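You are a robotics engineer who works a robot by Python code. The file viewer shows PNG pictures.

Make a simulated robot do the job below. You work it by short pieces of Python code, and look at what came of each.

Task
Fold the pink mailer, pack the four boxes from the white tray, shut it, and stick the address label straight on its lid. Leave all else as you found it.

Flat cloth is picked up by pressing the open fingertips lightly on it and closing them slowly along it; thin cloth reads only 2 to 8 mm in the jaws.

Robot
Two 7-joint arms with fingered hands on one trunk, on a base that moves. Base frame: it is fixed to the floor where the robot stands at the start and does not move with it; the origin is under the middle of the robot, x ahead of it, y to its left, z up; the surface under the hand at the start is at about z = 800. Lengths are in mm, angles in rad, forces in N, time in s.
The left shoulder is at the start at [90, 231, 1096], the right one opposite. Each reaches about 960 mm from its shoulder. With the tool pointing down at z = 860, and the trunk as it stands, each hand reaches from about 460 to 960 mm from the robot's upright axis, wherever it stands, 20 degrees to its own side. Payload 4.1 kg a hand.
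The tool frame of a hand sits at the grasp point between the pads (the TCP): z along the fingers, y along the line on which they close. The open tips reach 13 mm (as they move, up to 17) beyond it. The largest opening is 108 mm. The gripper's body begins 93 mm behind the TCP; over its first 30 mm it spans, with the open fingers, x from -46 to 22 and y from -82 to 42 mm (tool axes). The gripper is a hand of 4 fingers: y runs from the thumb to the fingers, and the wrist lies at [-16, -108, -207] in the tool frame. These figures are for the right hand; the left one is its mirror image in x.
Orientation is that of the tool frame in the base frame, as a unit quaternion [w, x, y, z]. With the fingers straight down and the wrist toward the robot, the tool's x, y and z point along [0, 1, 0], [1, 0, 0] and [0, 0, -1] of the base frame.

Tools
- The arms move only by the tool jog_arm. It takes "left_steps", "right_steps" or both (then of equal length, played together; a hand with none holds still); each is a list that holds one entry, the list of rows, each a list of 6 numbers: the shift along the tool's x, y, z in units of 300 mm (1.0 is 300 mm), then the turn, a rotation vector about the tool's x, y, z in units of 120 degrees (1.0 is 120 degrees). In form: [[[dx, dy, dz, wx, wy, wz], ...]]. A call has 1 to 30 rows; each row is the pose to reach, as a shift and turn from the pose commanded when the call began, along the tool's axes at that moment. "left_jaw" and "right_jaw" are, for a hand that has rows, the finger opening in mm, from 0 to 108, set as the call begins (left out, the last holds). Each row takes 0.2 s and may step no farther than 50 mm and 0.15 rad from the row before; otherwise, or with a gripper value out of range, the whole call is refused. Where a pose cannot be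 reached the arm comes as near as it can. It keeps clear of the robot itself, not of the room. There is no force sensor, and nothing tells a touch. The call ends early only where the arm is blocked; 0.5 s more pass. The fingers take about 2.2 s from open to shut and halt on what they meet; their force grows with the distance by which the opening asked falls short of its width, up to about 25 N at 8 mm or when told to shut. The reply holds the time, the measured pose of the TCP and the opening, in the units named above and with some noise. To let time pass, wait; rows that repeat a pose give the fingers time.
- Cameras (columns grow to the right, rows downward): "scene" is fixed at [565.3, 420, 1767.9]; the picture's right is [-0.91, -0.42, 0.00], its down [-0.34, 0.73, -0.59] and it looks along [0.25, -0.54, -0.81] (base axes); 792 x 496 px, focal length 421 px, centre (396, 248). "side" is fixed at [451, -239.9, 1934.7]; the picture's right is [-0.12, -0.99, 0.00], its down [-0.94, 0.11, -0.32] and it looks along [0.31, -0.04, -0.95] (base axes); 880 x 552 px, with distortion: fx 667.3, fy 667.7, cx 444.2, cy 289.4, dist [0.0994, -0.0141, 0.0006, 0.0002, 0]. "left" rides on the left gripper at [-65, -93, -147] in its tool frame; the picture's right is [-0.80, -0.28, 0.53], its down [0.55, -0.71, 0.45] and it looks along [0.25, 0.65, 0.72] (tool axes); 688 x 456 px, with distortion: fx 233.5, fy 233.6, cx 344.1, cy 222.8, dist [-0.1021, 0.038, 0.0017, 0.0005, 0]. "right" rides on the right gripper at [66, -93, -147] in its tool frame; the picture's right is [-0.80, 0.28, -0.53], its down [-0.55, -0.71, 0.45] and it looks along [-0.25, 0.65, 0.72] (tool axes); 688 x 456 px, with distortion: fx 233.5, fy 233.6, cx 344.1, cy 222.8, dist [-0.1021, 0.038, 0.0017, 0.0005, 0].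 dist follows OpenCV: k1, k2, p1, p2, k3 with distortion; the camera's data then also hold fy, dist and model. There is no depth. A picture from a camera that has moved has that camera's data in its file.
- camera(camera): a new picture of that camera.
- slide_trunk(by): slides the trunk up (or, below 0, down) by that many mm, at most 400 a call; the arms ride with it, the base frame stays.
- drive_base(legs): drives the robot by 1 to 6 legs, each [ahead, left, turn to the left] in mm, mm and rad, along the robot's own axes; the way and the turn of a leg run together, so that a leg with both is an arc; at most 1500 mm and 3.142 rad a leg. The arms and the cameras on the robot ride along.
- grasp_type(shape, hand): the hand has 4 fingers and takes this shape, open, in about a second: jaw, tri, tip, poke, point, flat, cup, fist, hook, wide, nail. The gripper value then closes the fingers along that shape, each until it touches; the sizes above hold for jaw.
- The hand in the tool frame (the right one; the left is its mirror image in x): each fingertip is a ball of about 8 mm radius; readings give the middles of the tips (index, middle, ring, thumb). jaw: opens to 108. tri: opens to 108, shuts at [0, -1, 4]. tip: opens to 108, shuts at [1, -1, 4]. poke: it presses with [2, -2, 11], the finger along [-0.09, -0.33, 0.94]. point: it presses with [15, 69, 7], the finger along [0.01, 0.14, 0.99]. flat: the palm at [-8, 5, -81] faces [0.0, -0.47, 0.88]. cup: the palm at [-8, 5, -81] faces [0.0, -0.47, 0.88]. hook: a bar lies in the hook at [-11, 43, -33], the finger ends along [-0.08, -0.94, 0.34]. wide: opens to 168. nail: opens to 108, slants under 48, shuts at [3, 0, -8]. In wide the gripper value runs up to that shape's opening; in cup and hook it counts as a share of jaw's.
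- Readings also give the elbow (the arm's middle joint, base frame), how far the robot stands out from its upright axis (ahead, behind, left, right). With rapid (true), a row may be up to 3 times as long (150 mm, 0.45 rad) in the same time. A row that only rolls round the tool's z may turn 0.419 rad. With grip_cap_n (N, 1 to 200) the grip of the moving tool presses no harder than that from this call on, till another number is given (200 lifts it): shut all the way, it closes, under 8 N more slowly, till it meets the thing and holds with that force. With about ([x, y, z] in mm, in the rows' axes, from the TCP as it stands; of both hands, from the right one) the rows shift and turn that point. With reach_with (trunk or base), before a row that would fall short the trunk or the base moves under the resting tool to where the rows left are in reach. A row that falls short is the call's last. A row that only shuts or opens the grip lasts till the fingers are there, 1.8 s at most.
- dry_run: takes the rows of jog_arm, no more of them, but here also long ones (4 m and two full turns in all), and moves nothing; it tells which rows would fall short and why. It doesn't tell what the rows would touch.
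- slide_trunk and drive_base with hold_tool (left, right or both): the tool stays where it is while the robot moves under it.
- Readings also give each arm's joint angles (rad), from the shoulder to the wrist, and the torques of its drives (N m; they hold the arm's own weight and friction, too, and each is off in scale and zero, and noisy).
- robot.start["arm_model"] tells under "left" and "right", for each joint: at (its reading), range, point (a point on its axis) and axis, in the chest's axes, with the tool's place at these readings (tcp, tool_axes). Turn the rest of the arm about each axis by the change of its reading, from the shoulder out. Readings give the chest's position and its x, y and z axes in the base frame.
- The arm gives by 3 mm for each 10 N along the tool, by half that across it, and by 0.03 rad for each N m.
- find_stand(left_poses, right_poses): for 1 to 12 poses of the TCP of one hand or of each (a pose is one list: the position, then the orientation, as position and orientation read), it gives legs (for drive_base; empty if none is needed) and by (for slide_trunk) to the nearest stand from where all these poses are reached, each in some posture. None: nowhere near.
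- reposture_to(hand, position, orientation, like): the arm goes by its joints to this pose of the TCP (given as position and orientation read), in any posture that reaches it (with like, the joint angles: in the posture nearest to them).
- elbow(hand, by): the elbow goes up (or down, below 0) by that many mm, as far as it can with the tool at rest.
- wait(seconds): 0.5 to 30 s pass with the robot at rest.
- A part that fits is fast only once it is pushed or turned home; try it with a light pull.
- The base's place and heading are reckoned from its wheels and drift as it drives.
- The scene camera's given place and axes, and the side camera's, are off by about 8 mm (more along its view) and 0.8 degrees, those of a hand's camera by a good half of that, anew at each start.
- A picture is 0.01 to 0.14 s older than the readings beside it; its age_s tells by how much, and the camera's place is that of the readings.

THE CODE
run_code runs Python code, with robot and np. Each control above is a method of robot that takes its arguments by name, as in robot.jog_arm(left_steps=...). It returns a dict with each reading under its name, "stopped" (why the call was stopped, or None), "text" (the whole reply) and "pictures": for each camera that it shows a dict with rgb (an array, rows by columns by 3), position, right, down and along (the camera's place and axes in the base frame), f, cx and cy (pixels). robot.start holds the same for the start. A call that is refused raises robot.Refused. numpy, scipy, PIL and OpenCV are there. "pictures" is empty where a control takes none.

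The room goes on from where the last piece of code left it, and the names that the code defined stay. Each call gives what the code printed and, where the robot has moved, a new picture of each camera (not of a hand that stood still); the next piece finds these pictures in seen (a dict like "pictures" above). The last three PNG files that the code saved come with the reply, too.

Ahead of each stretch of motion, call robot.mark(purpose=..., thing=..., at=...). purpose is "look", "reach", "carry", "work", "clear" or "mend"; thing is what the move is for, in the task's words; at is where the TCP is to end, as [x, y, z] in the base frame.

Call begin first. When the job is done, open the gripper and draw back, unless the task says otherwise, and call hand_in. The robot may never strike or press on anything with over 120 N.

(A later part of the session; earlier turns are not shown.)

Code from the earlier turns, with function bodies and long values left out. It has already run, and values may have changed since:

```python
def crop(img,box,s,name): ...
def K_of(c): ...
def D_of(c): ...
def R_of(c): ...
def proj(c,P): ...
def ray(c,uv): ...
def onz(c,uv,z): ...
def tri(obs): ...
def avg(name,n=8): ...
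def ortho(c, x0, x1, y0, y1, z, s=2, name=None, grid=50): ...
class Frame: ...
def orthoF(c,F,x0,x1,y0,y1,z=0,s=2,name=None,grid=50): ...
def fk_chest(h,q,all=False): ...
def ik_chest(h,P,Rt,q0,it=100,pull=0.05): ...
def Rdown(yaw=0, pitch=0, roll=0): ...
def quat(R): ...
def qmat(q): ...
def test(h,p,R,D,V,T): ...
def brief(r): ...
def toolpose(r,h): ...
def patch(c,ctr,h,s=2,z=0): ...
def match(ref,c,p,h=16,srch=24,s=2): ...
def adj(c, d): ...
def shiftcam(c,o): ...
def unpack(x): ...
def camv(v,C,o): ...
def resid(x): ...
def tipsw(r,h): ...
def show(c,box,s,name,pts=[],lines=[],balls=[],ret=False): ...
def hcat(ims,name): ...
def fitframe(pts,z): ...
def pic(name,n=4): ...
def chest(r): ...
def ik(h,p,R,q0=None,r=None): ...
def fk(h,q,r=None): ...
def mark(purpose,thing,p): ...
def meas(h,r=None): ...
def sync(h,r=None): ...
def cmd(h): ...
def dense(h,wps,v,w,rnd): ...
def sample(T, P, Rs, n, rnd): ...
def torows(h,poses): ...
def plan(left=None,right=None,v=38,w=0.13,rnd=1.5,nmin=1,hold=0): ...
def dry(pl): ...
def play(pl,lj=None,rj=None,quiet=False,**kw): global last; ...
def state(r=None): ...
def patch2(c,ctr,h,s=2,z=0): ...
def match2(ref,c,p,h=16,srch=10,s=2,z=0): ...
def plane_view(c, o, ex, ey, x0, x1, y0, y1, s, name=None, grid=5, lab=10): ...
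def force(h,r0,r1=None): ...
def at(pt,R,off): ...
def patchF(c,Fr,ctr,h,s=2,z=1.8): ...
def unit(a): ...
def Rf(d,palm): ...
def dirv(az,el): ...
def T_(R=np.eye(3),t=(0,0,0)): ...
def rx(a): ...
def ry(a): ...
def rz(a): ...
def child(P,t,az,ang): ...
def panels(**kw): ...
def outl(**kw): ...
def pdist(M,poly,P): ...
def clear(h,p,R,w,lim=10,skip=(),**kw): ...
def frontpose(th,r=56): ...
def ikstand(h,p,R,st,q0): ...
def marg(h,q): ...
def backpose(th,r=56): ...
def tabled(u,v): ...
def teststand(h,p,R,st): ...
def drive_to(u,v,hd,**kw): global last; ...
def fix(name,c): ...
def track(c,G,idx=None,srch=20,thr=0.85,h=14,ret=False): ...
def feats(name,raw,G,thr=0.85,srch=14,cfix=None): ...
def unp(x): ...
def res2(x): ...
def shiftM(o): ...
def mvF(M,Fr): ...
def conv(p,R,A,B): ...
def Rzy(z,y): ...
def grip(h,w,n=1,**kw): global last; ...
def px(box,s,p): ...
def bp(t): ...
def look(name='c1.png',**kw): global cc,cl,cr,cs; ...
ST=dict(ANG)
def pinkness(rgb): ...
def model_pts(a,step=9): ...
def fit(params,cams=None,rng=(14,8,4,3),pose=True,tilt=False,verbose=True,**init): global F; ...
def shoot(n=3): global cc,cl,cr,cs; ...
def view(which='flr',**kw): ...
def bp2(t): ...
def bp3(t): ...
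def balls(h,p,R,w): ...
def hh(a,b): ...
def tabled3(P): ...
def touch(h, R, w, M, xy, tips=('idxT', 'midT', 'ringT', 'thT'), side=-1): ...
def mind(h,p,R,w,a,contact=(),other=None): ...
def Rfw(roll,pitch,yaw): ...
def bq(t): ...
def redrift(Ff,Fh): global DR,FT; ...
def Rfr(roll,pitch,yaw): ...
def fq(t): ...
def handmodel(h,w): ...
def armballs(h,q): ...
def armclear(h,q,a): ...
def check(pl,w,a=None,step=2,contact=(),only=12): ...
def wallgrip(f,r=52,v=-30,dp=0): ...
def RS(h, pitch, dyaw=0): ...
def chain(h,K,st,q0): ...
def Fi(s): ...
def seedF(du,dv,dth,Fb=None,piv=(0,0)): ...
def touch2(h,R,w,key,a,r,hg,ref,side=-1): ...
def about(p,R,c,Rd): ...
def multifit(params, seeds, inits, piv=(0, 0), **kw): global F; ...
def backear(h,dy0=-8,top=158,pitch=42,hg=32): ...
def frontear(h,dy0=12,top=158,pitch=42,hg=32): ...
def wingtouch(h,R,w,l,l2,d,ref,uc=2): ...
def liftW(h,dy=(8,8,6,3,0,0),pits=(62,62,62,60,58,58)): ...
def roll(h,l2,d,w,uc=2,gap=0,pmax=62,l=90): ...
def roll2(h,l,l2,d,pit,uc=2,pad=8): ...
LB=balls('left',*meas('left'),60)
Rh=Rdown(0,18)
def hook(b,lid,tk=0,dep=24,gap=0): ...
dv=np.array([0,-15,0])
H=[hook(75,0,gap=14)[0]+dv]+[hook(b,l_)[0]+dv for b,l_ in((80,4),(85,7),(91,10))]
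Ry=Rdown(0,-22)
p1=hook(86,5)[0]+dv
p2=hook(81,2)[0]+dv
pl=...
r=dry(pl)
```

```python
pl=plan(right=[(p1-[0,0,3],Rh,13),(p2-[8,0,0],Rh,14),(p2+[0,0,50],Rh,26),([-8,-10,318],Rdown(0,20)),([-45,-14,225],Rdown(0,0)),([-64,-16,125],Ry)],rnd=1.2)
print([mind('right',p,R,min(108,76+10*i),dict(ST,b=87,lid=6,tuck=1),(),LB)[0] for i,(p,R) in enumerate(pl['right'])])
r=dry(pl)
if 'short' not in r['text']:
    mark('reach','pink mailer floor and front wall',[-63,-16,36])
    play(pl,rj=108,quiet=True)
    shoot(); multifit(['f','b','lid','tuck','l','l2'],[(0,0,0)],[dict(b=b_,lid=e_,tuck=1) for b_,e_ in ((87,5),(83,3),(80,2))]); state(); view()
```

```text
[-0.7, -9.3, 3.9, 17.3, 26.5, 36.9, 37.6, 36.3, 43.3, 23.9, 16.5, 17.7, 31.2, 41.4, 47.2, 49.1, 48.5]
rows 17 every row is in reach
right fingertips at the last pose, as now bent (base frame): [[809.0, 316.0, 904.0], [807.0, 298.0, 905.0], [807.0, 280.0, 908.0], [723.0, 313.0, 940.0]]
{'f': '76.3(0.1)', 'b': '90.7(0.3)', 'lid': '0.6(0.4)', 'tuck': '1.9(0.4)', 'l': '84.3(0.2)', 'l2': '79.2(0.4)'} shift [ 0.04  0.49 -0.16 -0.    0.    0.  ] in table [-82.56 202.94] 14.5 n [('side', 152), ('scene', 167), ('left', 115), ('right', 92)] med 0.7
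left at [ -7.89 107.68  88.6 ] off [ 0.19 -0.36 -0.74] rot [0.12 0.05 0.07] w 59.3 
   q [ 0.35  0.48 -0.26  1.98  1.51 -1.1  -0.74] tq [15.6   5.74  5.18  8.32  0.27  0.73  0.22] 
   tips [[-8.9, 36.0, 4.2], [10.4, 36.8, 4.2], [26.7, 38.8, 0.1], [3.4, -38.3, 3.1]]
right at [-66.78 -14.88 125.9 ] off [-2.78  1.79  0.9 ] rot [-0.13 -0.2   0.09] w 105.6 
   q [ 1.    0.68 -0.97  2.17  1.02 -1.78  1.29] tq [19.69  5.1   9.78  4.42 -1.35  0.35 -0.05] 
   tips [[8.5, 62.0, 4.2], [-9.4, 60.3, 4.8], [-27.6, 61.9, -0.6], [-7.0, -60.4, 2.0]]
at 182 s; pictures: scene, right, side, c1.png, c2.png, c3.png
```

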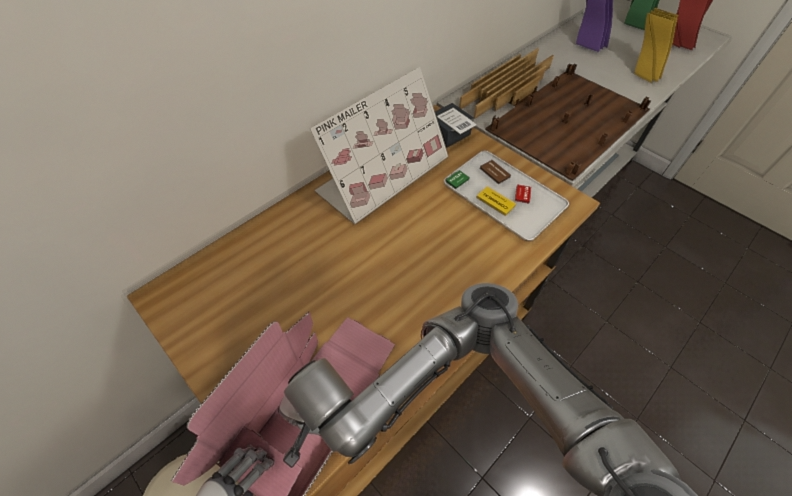

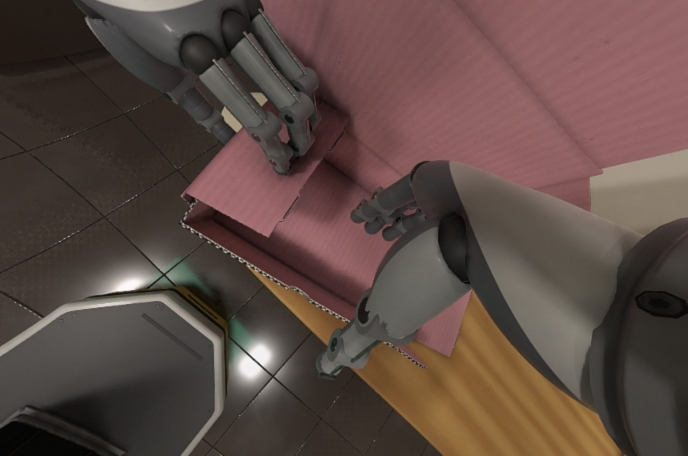

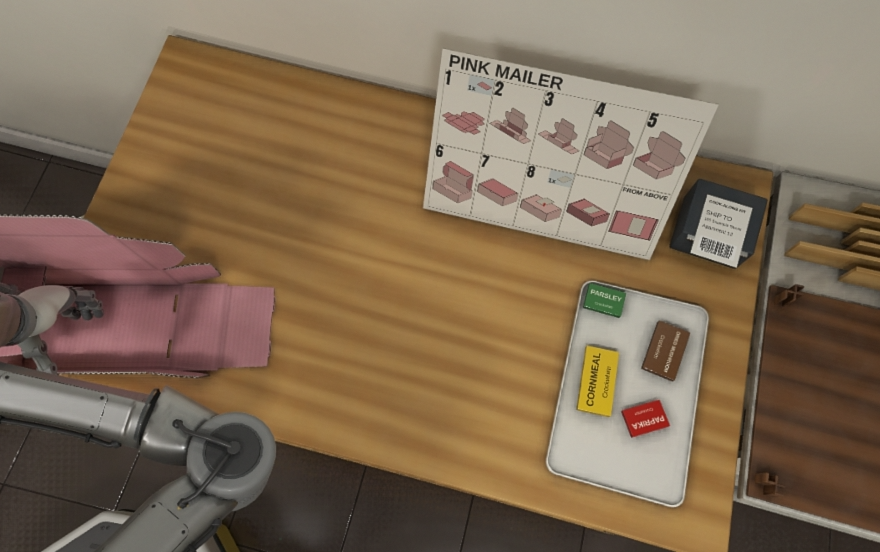

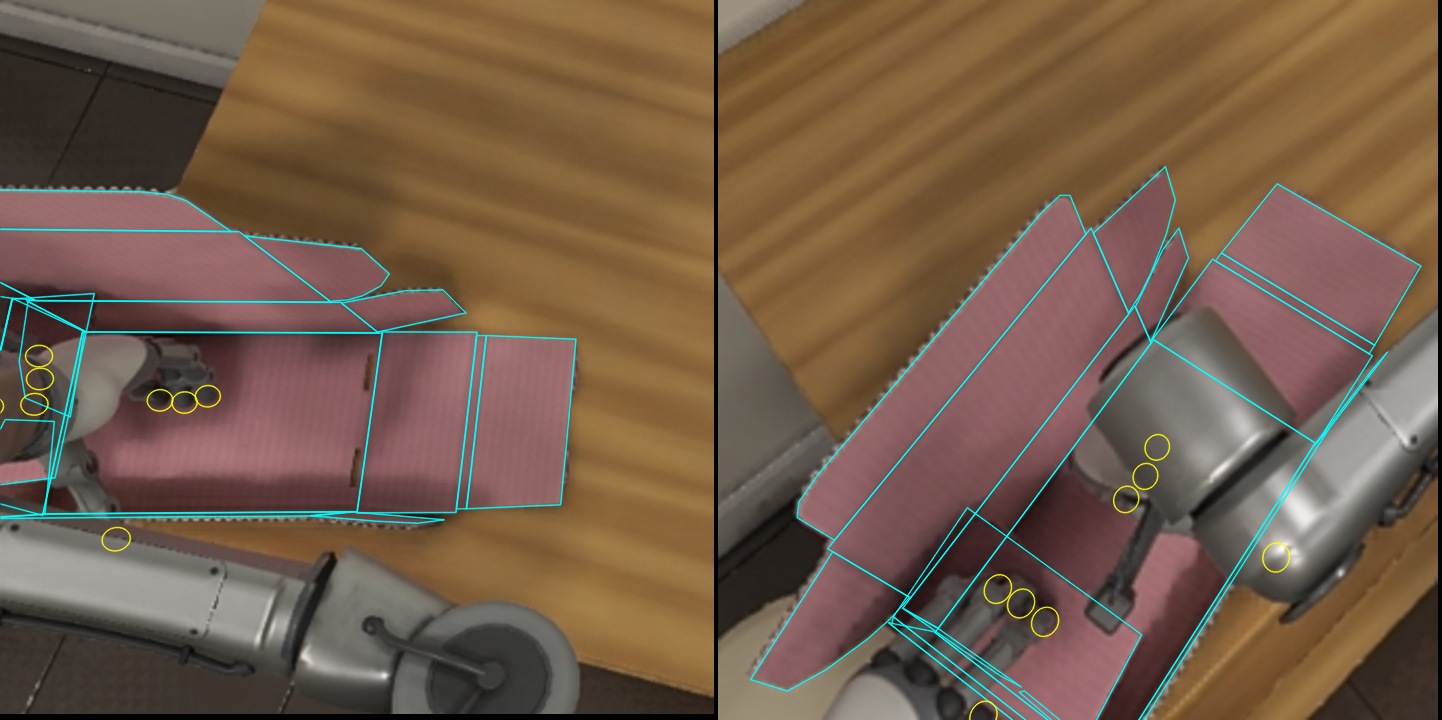

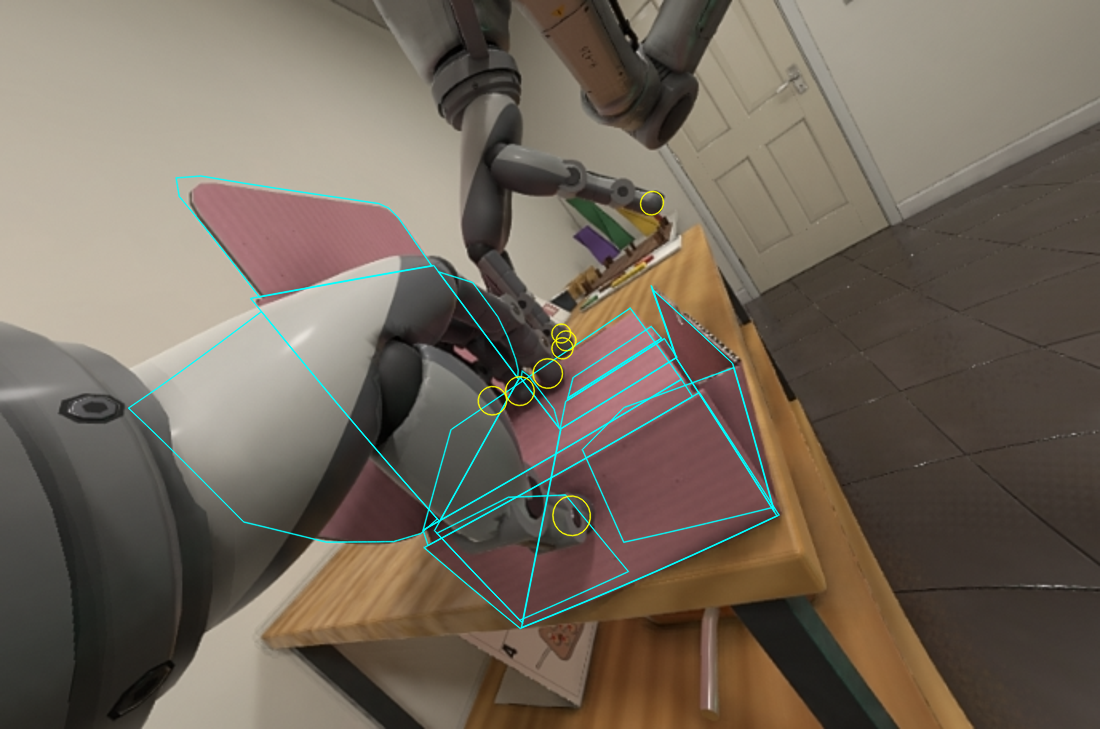

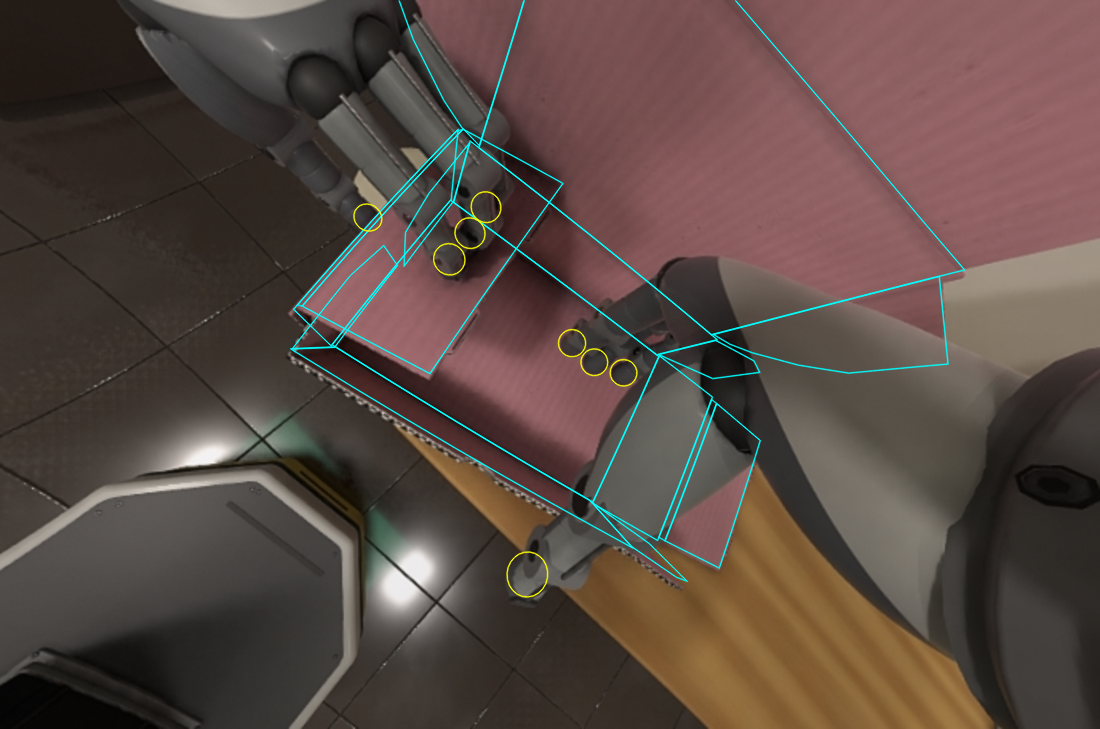

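```python
ST['f']=74.5
def thumbgap(p,R,w,f):
    P,r_,n=balls('right',p,R,w); I=[i for i,k in enumerate(n) if k.startswith('th')]; M,poly=panels(**dict(ST,f=f))['f']; d=pdist(M,poly,P[I])[0]-r_[I]; return round(d.min(),1),n[I[d.argmin()]]
pA=np.array([-66,-20,37.5]); print(thumbgap(pA,Ry,108,74.5),clear('right',pA,Ry,108,lim=12,**ST))
for w_ in (92,86,80):
    pB=pA+Ry[:,1]*(108-w_)/2; print(w_,pB,thumbgap(pB,Ry,w_,90),thumbgap(pB,Ry,w_,87))
pl=plan(right=[(pA+[-1,0,12],Ry,30),(pA-[0,0,6],Ry,8)],rnd=1.0)
r=dry(pl)
if 'short' not in r['text']:
    play(pl,quiet=True)
    shoot(); fit(['f','b','l','l2']); state(); view()
```

```text
(np.float64(3.5), 'th2') ['idxT-base 1i', 'th2-f 4o', 'idxT-table 3']
92 [-58.58 -20.    34.5 ] (np.float64(5.8), 'th2') (np.float64(2.5), 'th2')
86 [-55.8  -20.    33.38] (np.float64(1.4), 'th2') (np.float64(-2.4), 'th2')
80 [-53.02 -20.    32.26] (np.float64(-3.5), 'th2') (np.float64(-7.3), 'th2')
rows 6 every row is in reach
right fingertips at the last pose, as now bent (base frame): [[822.0, 311.0, 805.0], [819.0, 293.0, 805.0], [819.0, 275.0, 809.0], [708.0, 309.0, 853.0]]
{'f': '76.8(0.1)', 'b': '90.4(0.0)', 'l': '84.5(0.2)', 'l2': '79.4(0.4)'} shift [-0.48 -0.09  0.07 -0.    0.    0.  ] in table [-83.   202.73] 14.57 n [('side', 149), ('scene', 175), ('left', 114), ('right', 91)] med 0.71
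left at [ -7.58 107.85  88.8 ] off [-0.12 -0.29 -0.54] rot [0.12 0.05 0.07] w 59.8 
   q [ 0.35  0.48 -0.26  1.98  1.51 -1.1  -0.74] tq [15.26  5.07  4.95  8.3   0.31  0.57  0.25] 
   tips [[-8.9, 36.0, 4.2], [9.0, 37.5, 4.3], [26.7, 38.8, 0.1], [3.4, -38.3, 3.1]]
right at [-64.98 -19.38  36.3 ] off [0.56 0.44 4.8 ] rot [-0.48 -1.06 -0.08] w 104.2 
   q [ 0.91  0.68 -1.14  2.08  0.84 -1.6   1.28] tq [14.74  4.58  5.61  3.48 -0.37  0.24  0.06] 
   tips [[8.5, 62.0, 4.2], [-9.9, 57.7, 3.8], [-27.6, 61.9, -0.6], [-8.4, -62.6, 1.2]]
at 183 s; pictures: scene, right, side, c1.png, c2.png, c3.png
```

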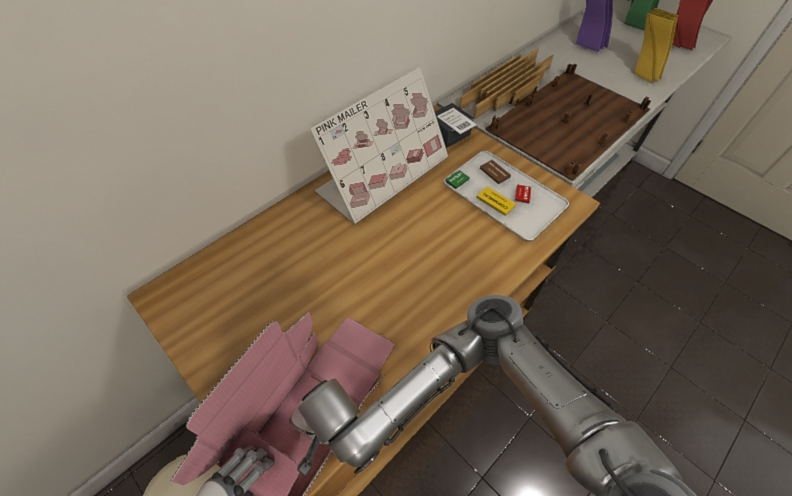

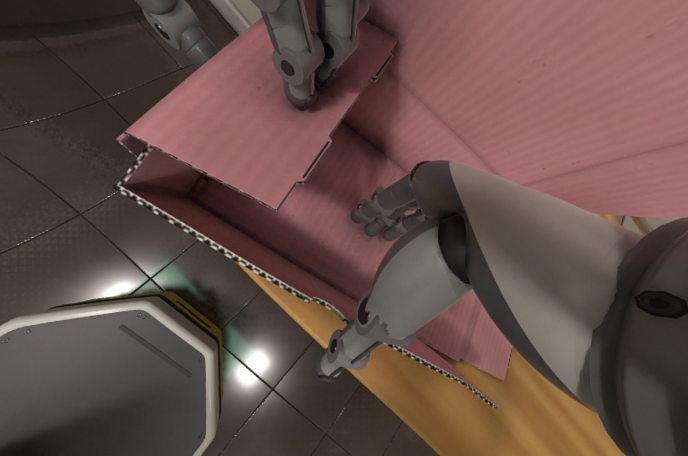

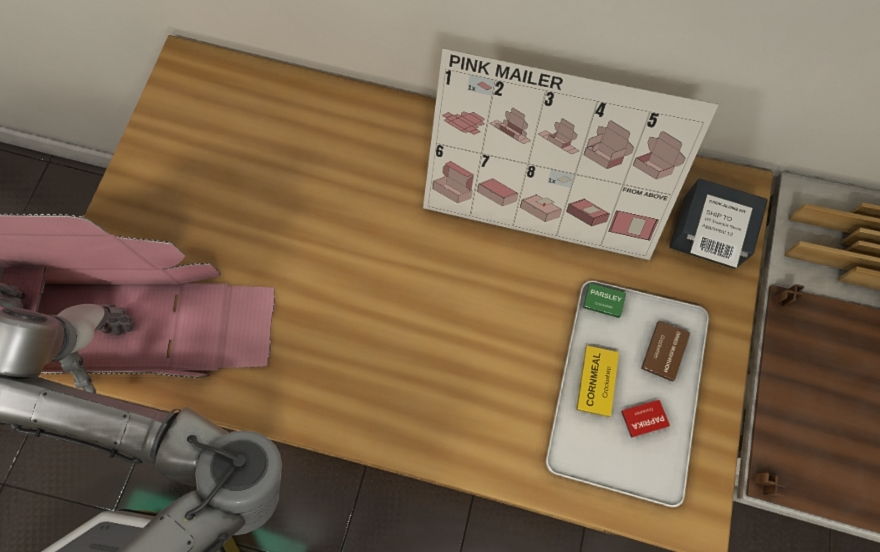

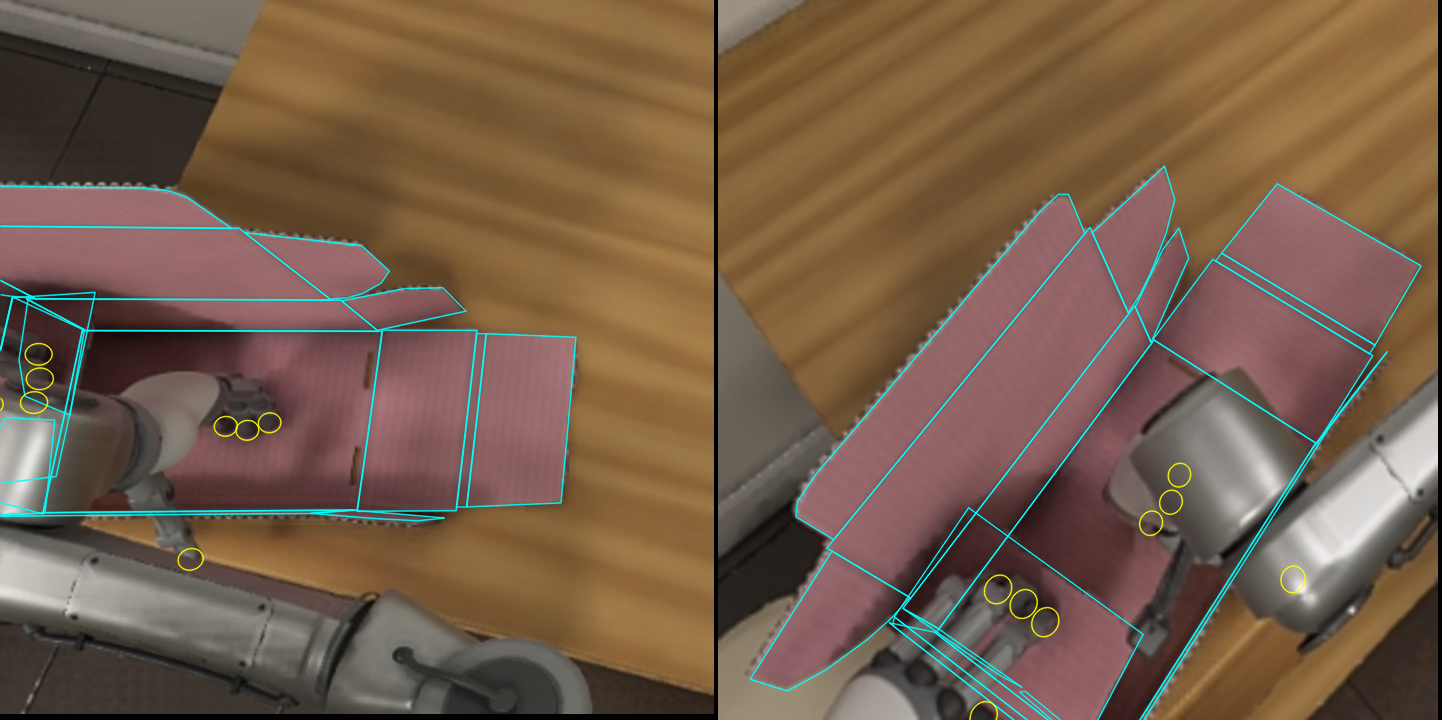

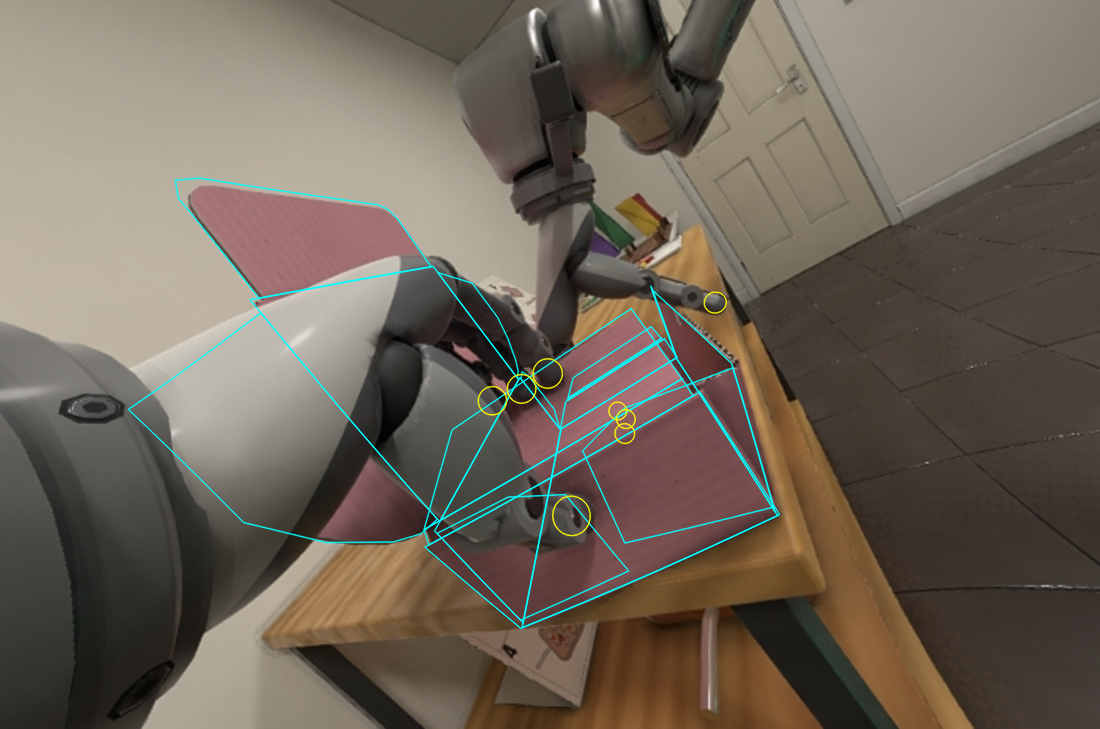

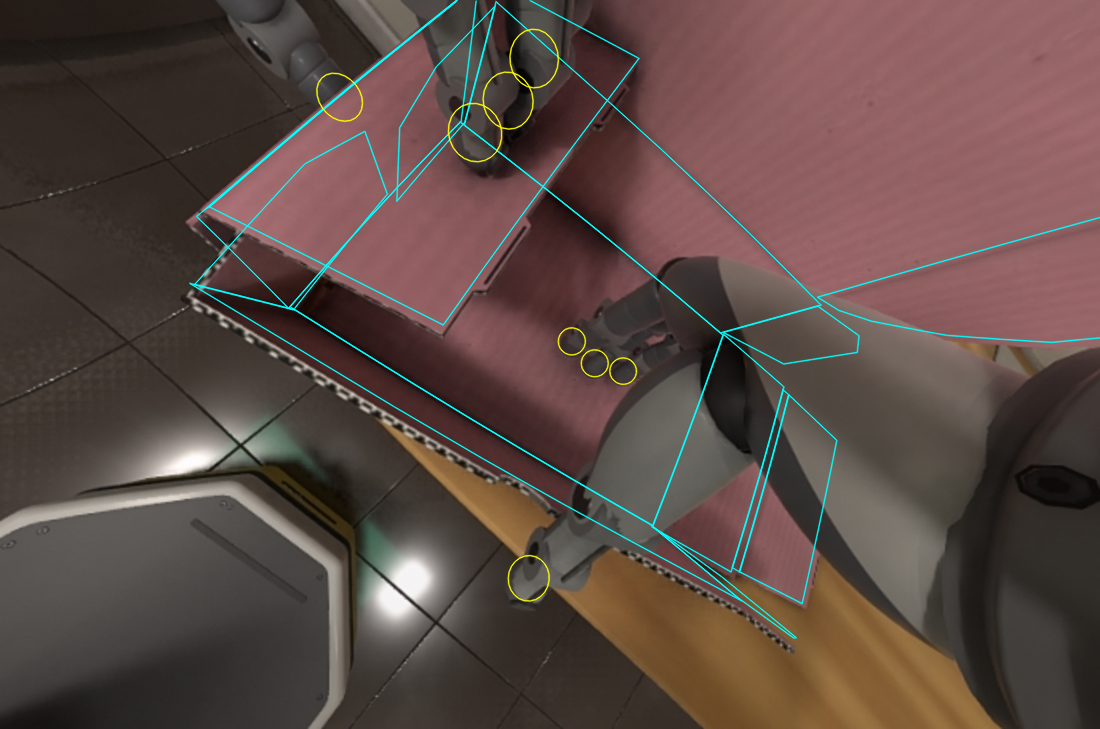

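```python
p,R=cmd('right'); d=R[:,1]*12-[0,0,1]
mark('work','pink mailer front wall',p+d)
play({'right':[(p+d*s,R) for s in (0.4,0.8,1)]},rj=84,quiet=True)
shoot(); multifit(['f','b','l','l2'],[(0,0,0)],[dict(f=f_) for f_ in (82,88)]); state(); view()
```

```text
{'f': '90.1(0.1)', 'b': '88.9(0.1)', 'l': '86.2(0.2)', 'l2': '79.0(0.5)'} shift [12.32  2.3   1.55  0.   -0.   -0.  ] in table [-71.65 208.05] 16.12 n [('side', 124), ('scene', 176), ('left', 79), ('right', 91)] med 0.71
left at [-16.94 106.07  88.8 ] off [-0.03 -0.28 -0.54] rot [0.12 0.16 0.04] w 60.1 
   q [ 0.35  0.48 -0.26  1.98  1.51 -1.1  -0.74] tq [15.1   5.75  5.22  8.74  0.28  0.62  0.31] 
   tips [[-8.9, 36.0, 4.2], [9.6, 37.5, 4.1], [26.7, 38.8, 0.1], [3.4, -38.3, 3.1]]
right at [-67.21 -20.97  31.2 ] off [ 0.11 -0.66  5.2 ] rot [-0.13 -1.28 -0.31] w 88.6 
   q [ 0.92  0.67 -1.14  2.05  0.83 -1.57  1.26] tq [17.05  4.47  7.01  2.9  -0.77  0.24 -0.12] 
   tips [[8.4, 41.7, 4.8], [-9.8, 45.2, 3.5], [-27.3, 49.5, 0.2], [-4.9, -42.1, 4.9]]
at 185 s; pictures: scene, right, side, c1.png, c2.png, c3.png
```

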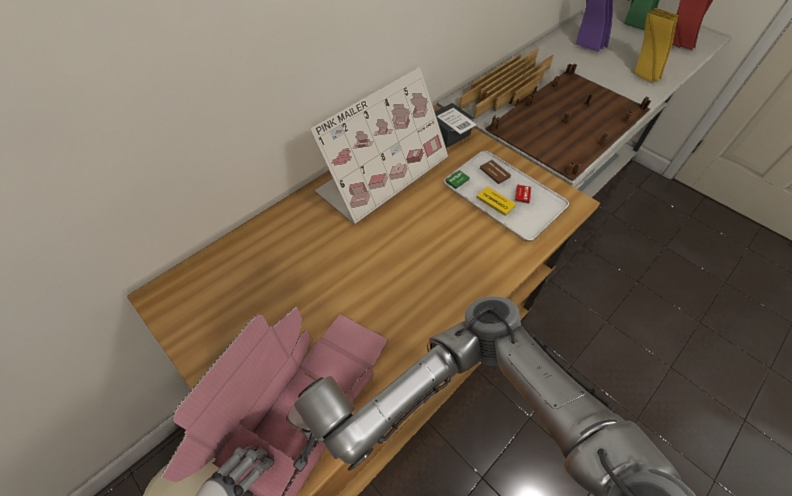

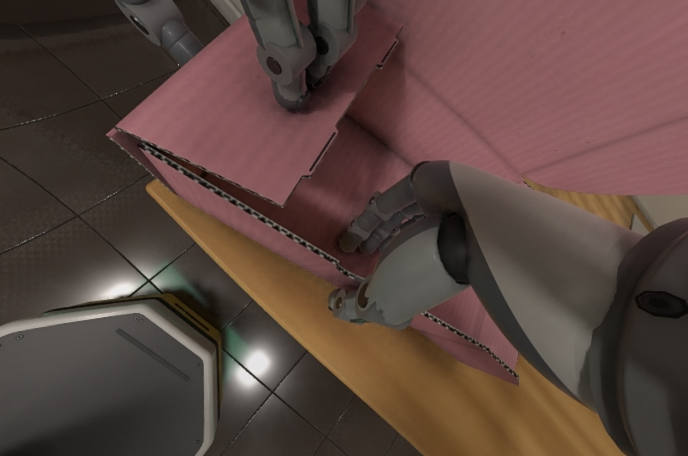

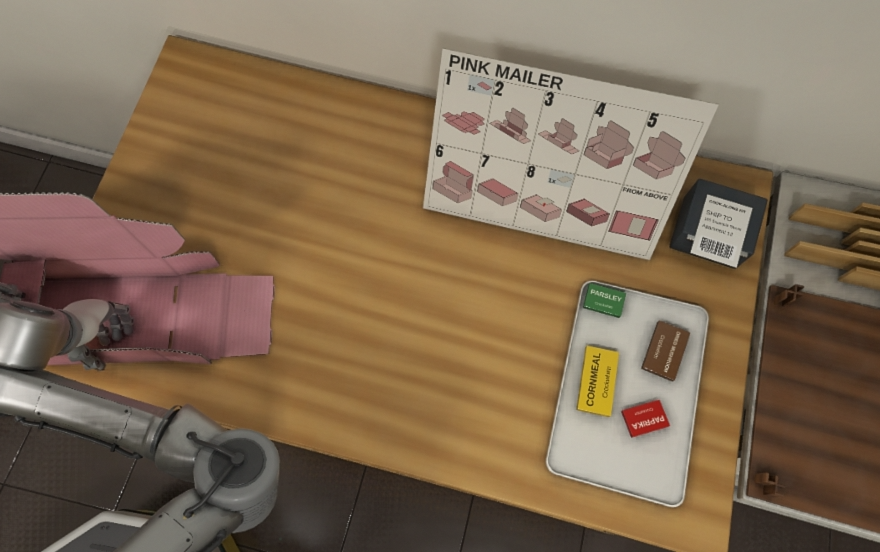

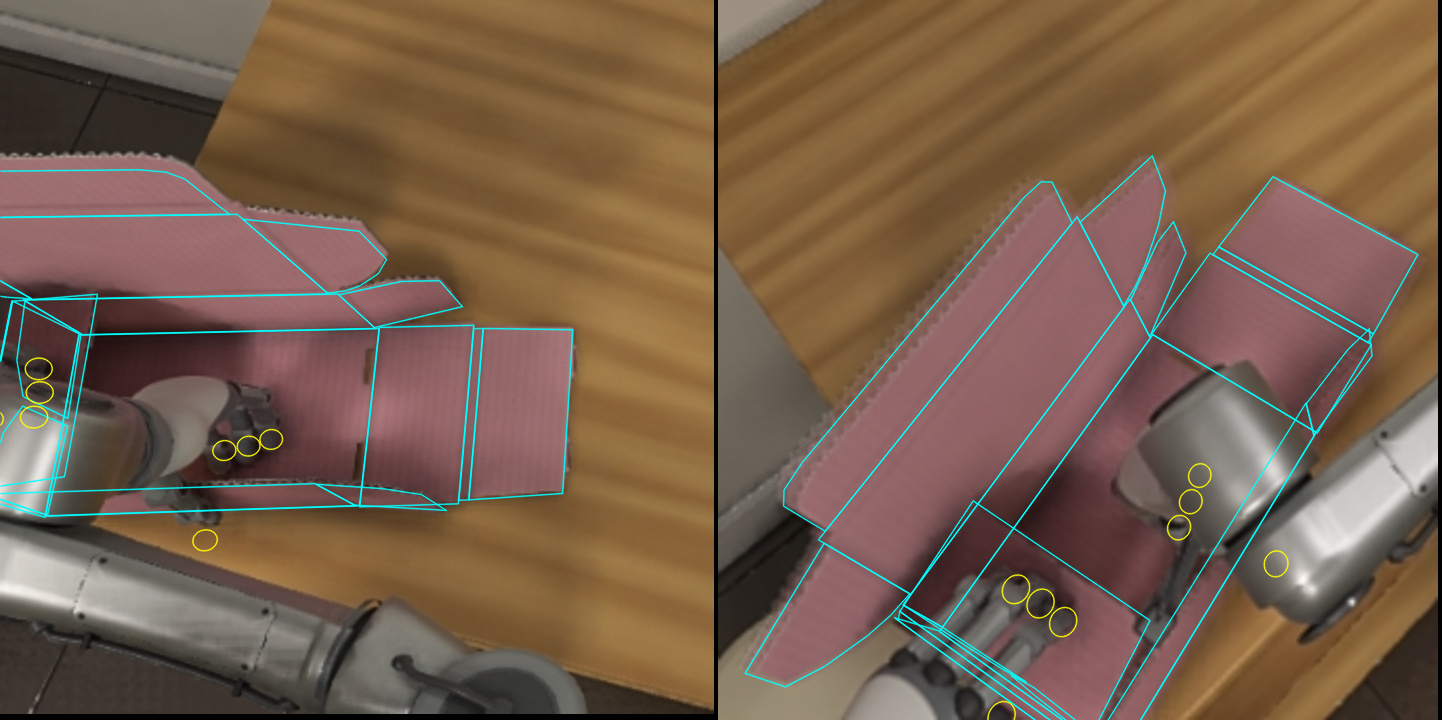

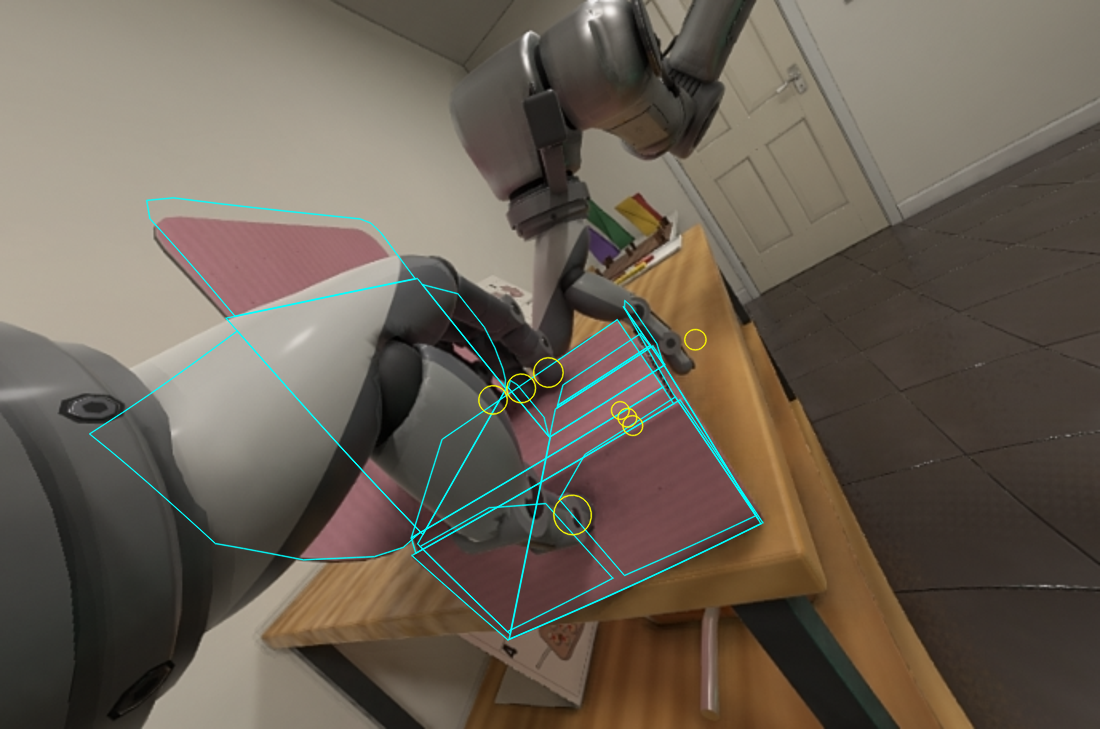

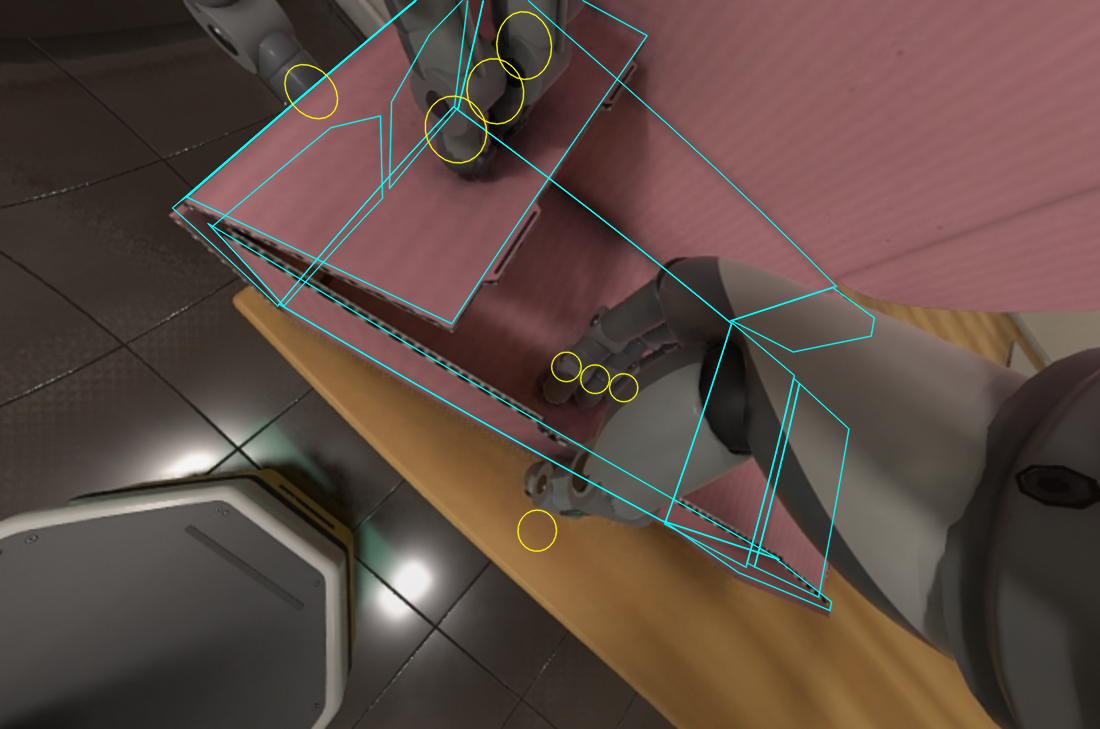

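```python
last=robot.wait(seconds=0.5)
shoot(); multifit(['f','b','lid','l','l2'],[(0,0,0),(5,0,0)],[dict(f=90)]); state(); view(); print(last['text'][:1500])
```

```text
{'f': '84.8(0.1)', 'b': '86.8(0.2)', 'lid': '0.4(0.3)', 'l': '85.2(0.2)', 'l2': '80.0(0.4)'} shift [ 7.06  0.02  0.78 -0.    0.    0.  ] in table [-64.88 210.03] 16.9 n [('side', 149), ('scene', 189), ('left', 124), ('right', 88)] med 0.69
left at [-22.04 106.3   88.6 ] off [ 0.47 -0.35 -0.74] rot [0.12 0.05 0.07] w 59.9 
   q [ 0.35  0.48 -0.26  1.98  1.51 -1.1  -0.74] tq [14.35  5.67  4.83  8.78  0.31  0.58  0.26] 
   tips [[-8.9, 36.0, 4.2], [9.4, 38.0, 3.9], [26.7, 38.8, 0.1], [3.4, -38.3, 3.1]]
right at [-75.48 -19.54  29.1 ] off [-0.83 -0.22  3.1 ] rot [-0.29 -0.29 -0.12] w 44.8 
   q [ 0.92  0.67 -1.14  2.04  0.85 -1.58  1.25] tq [20.29  3.99  9.62  5.12 -1.24  0.15  0.01] 
   tips [[9.5, 29.7, 4.0], [-10.1, 30.0, 3.8], [-27.4, 33.0, -0.1], [-3.5, -33.3, 2.8]]
time: 185.4
left_position: [837.3, 430.1, 888.6]
left_orientation: [0.32, 0.946, -0.043, -0.015]
left_gripper_width: 59.9
left_shape: jaw
left_fingertips: [[-8.9, 36.0, 4.2], [9.4, 38.0, 3.9], [26.7, 38.8, 0.1], [3.4, -38.3, 3.1]]
left_joint angles: [0.346, 0.482, -0.26, 1.984, 1.51, -1.103, -0.742]
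left_joint torques: [14.35, 5.67, 4.83, 8.78, 0.31, 0.58, 0.26]
left_elbow: [619.4, 850.1, 882.8]
right_position: [775.0, 308.4, 829.1]
right_orientation: [-0.139, 0.734, 0.653, -0.127]
right_gripper_width: 44.8
right_shape: jaw
right_fingertips: [[9.5, 29.7, 4.0], [-10.1, 30.0, 3.8], [-27.4, 33.0, -0.1], [-3.5, -33.3, 2.8]]
right_joint angles: [0.915, 0.667, -1.141, 2.035, 0.846, -1.578, 1.251]
right_joint torques: [20.29, 3.99, 9.62, 5.12, -1.24, 0.15, 0.01]
right_elbow: [529.6, 35.0, 1032.7]
trunk travel left (down, up): [-703.0, 237.0]
robot x, y, heading: [271.7, 532.8, -0.298]
stands out: [625.0, 289.0, 478.0, 473.0]
chest position: [280.5, 535.3, 1194.5]
chest axes: [[0.9564, -0.292, -0.0039], [0.292, 0.9564, -0.0004], [0.0038, -0.0008, 1.0]]
at 186 s; pictures: scene, right, side, c1.png, c2.png, c3.png
```

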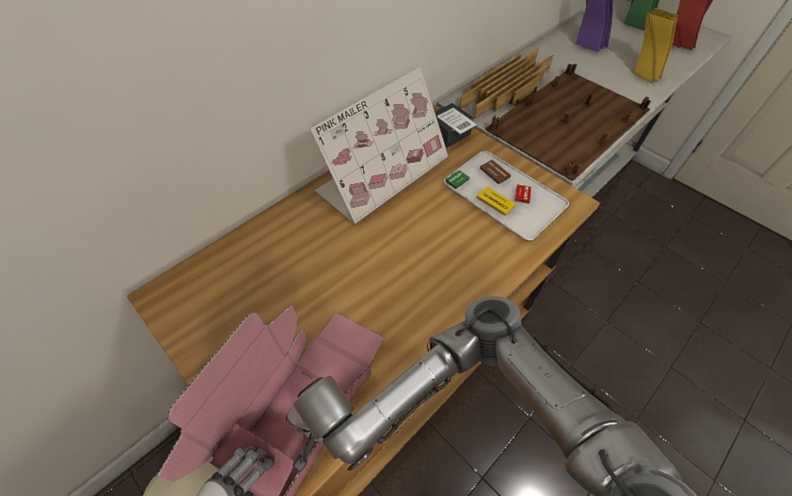

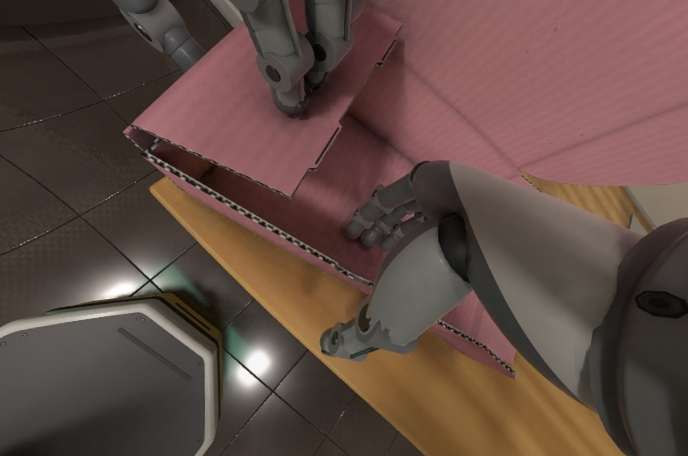

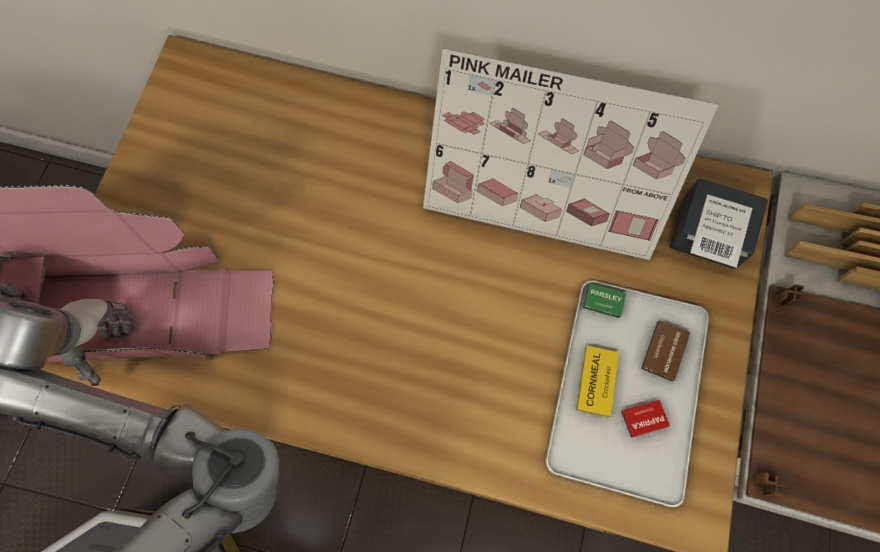

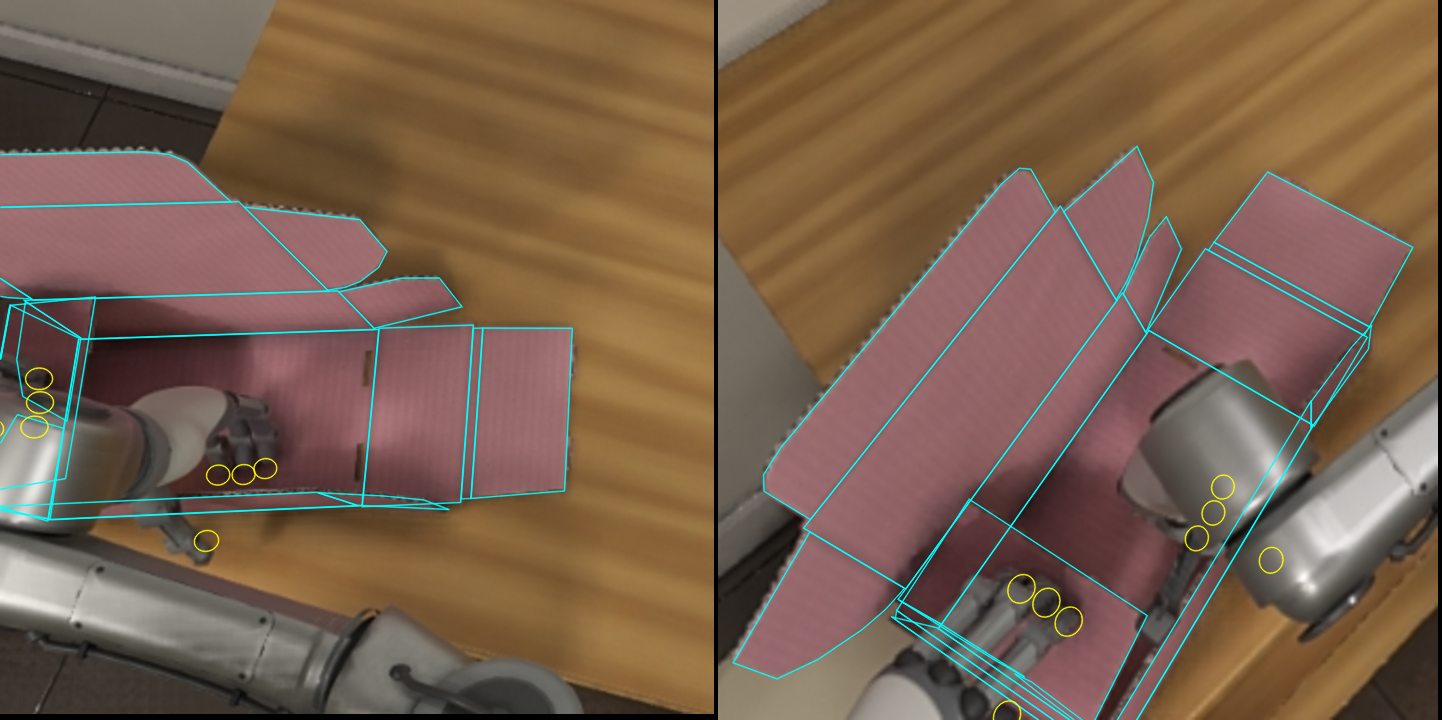

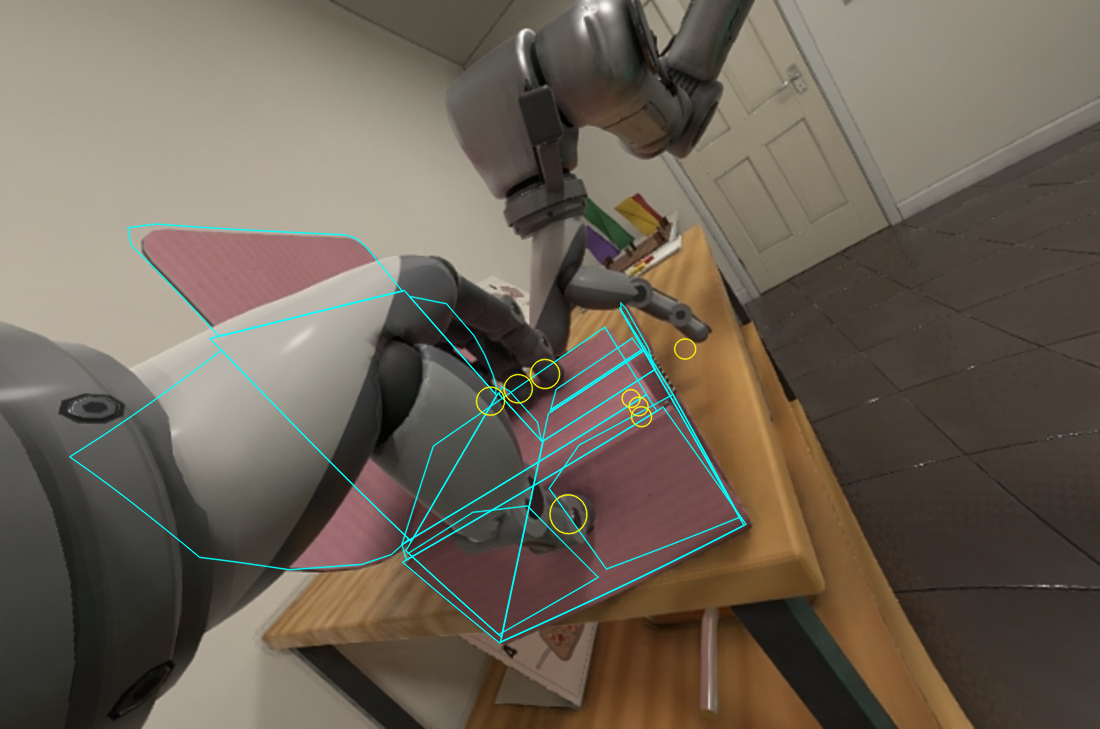

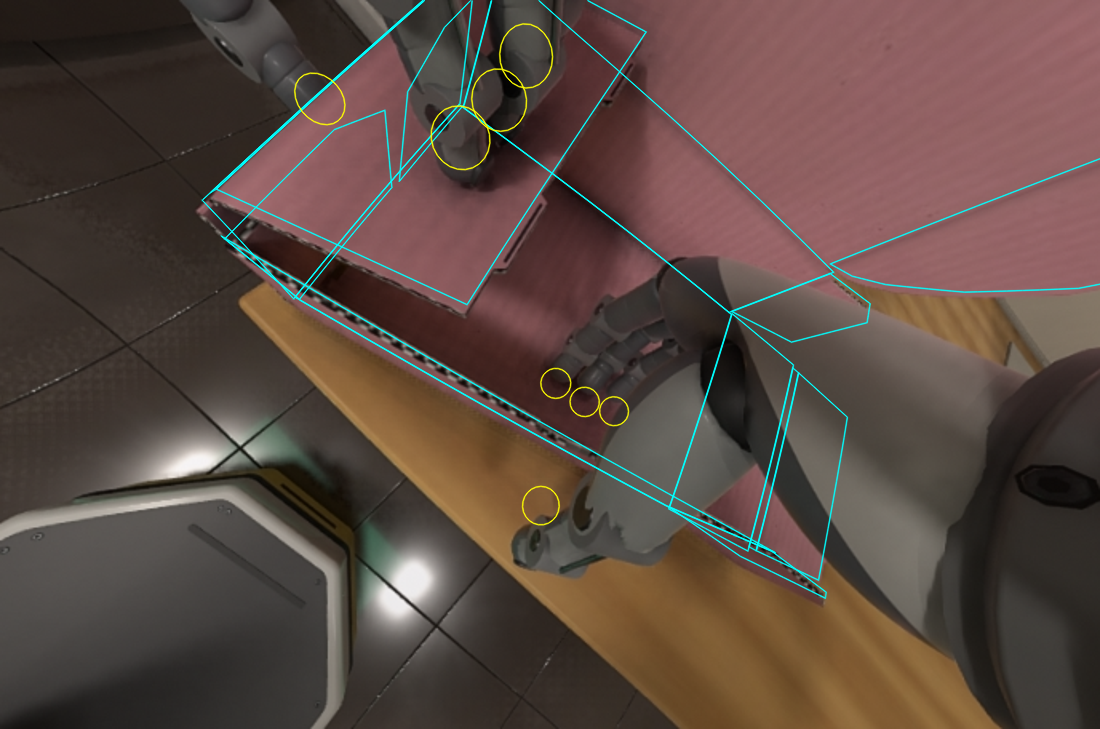

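```python
last=robot.wait(seconds=0.5)
shoot(); multifit(['f','b','lid','l','l2'],[(0,0,0),(5,0,0)],[dict(f=84)]); state(); view()
```

```text
{'f': '84.8(0.1)', 'b': '86.7(0.2)', 'lid': '0.5(0.3)', 'l': '85.1(0.2)', 'l2': '80.1(0.5)'} shift [-4.9   0.02  0.   -0.    0.    0.  ] in table [-64.79 210.07] 16.91 n [('side', 148), ('scene', 191), ('left', 117), ('right', 86)] med 0.71
left at [-24.8  105.89  89.9 ] off [-2.21 -0.74  0.56] rot [0.12 0.05 0.07] w 59.8 
   q [ 0.35  0.48 -0.26  1.98  1.51 -1.1  -0.74] tq [15.65  4.68  4.91  8.59  0.36  0.67  0.31] 
   tips [[-8.9, 36.0, 4.2], [8.2, 37.2, 4.5], [26.7, 38.8, 0.1], [3.4, -38.3, 3.1]]
right at [-75.87 -18.27  32.9 ] off [-1.13  1.06  6.9 ] rot [-0.19 -1.18 -0.06] w 84.4 
   q [ 0.92  0.67 -1.14  2.05  0.84 -1.58  1.25] tq [14.13  5.2   5.82  1.42 -1.03  0.39  0.08] 
   tips [[8.7, 49.2, 4.8], [-9.4, 51.1, 4.1], [-27.9, 49.8, -0.4], [-5.6, -50.4, 3.2]]
at 186 s; pictures: scene, right, side, c1.png, c2.png, c3.png
```

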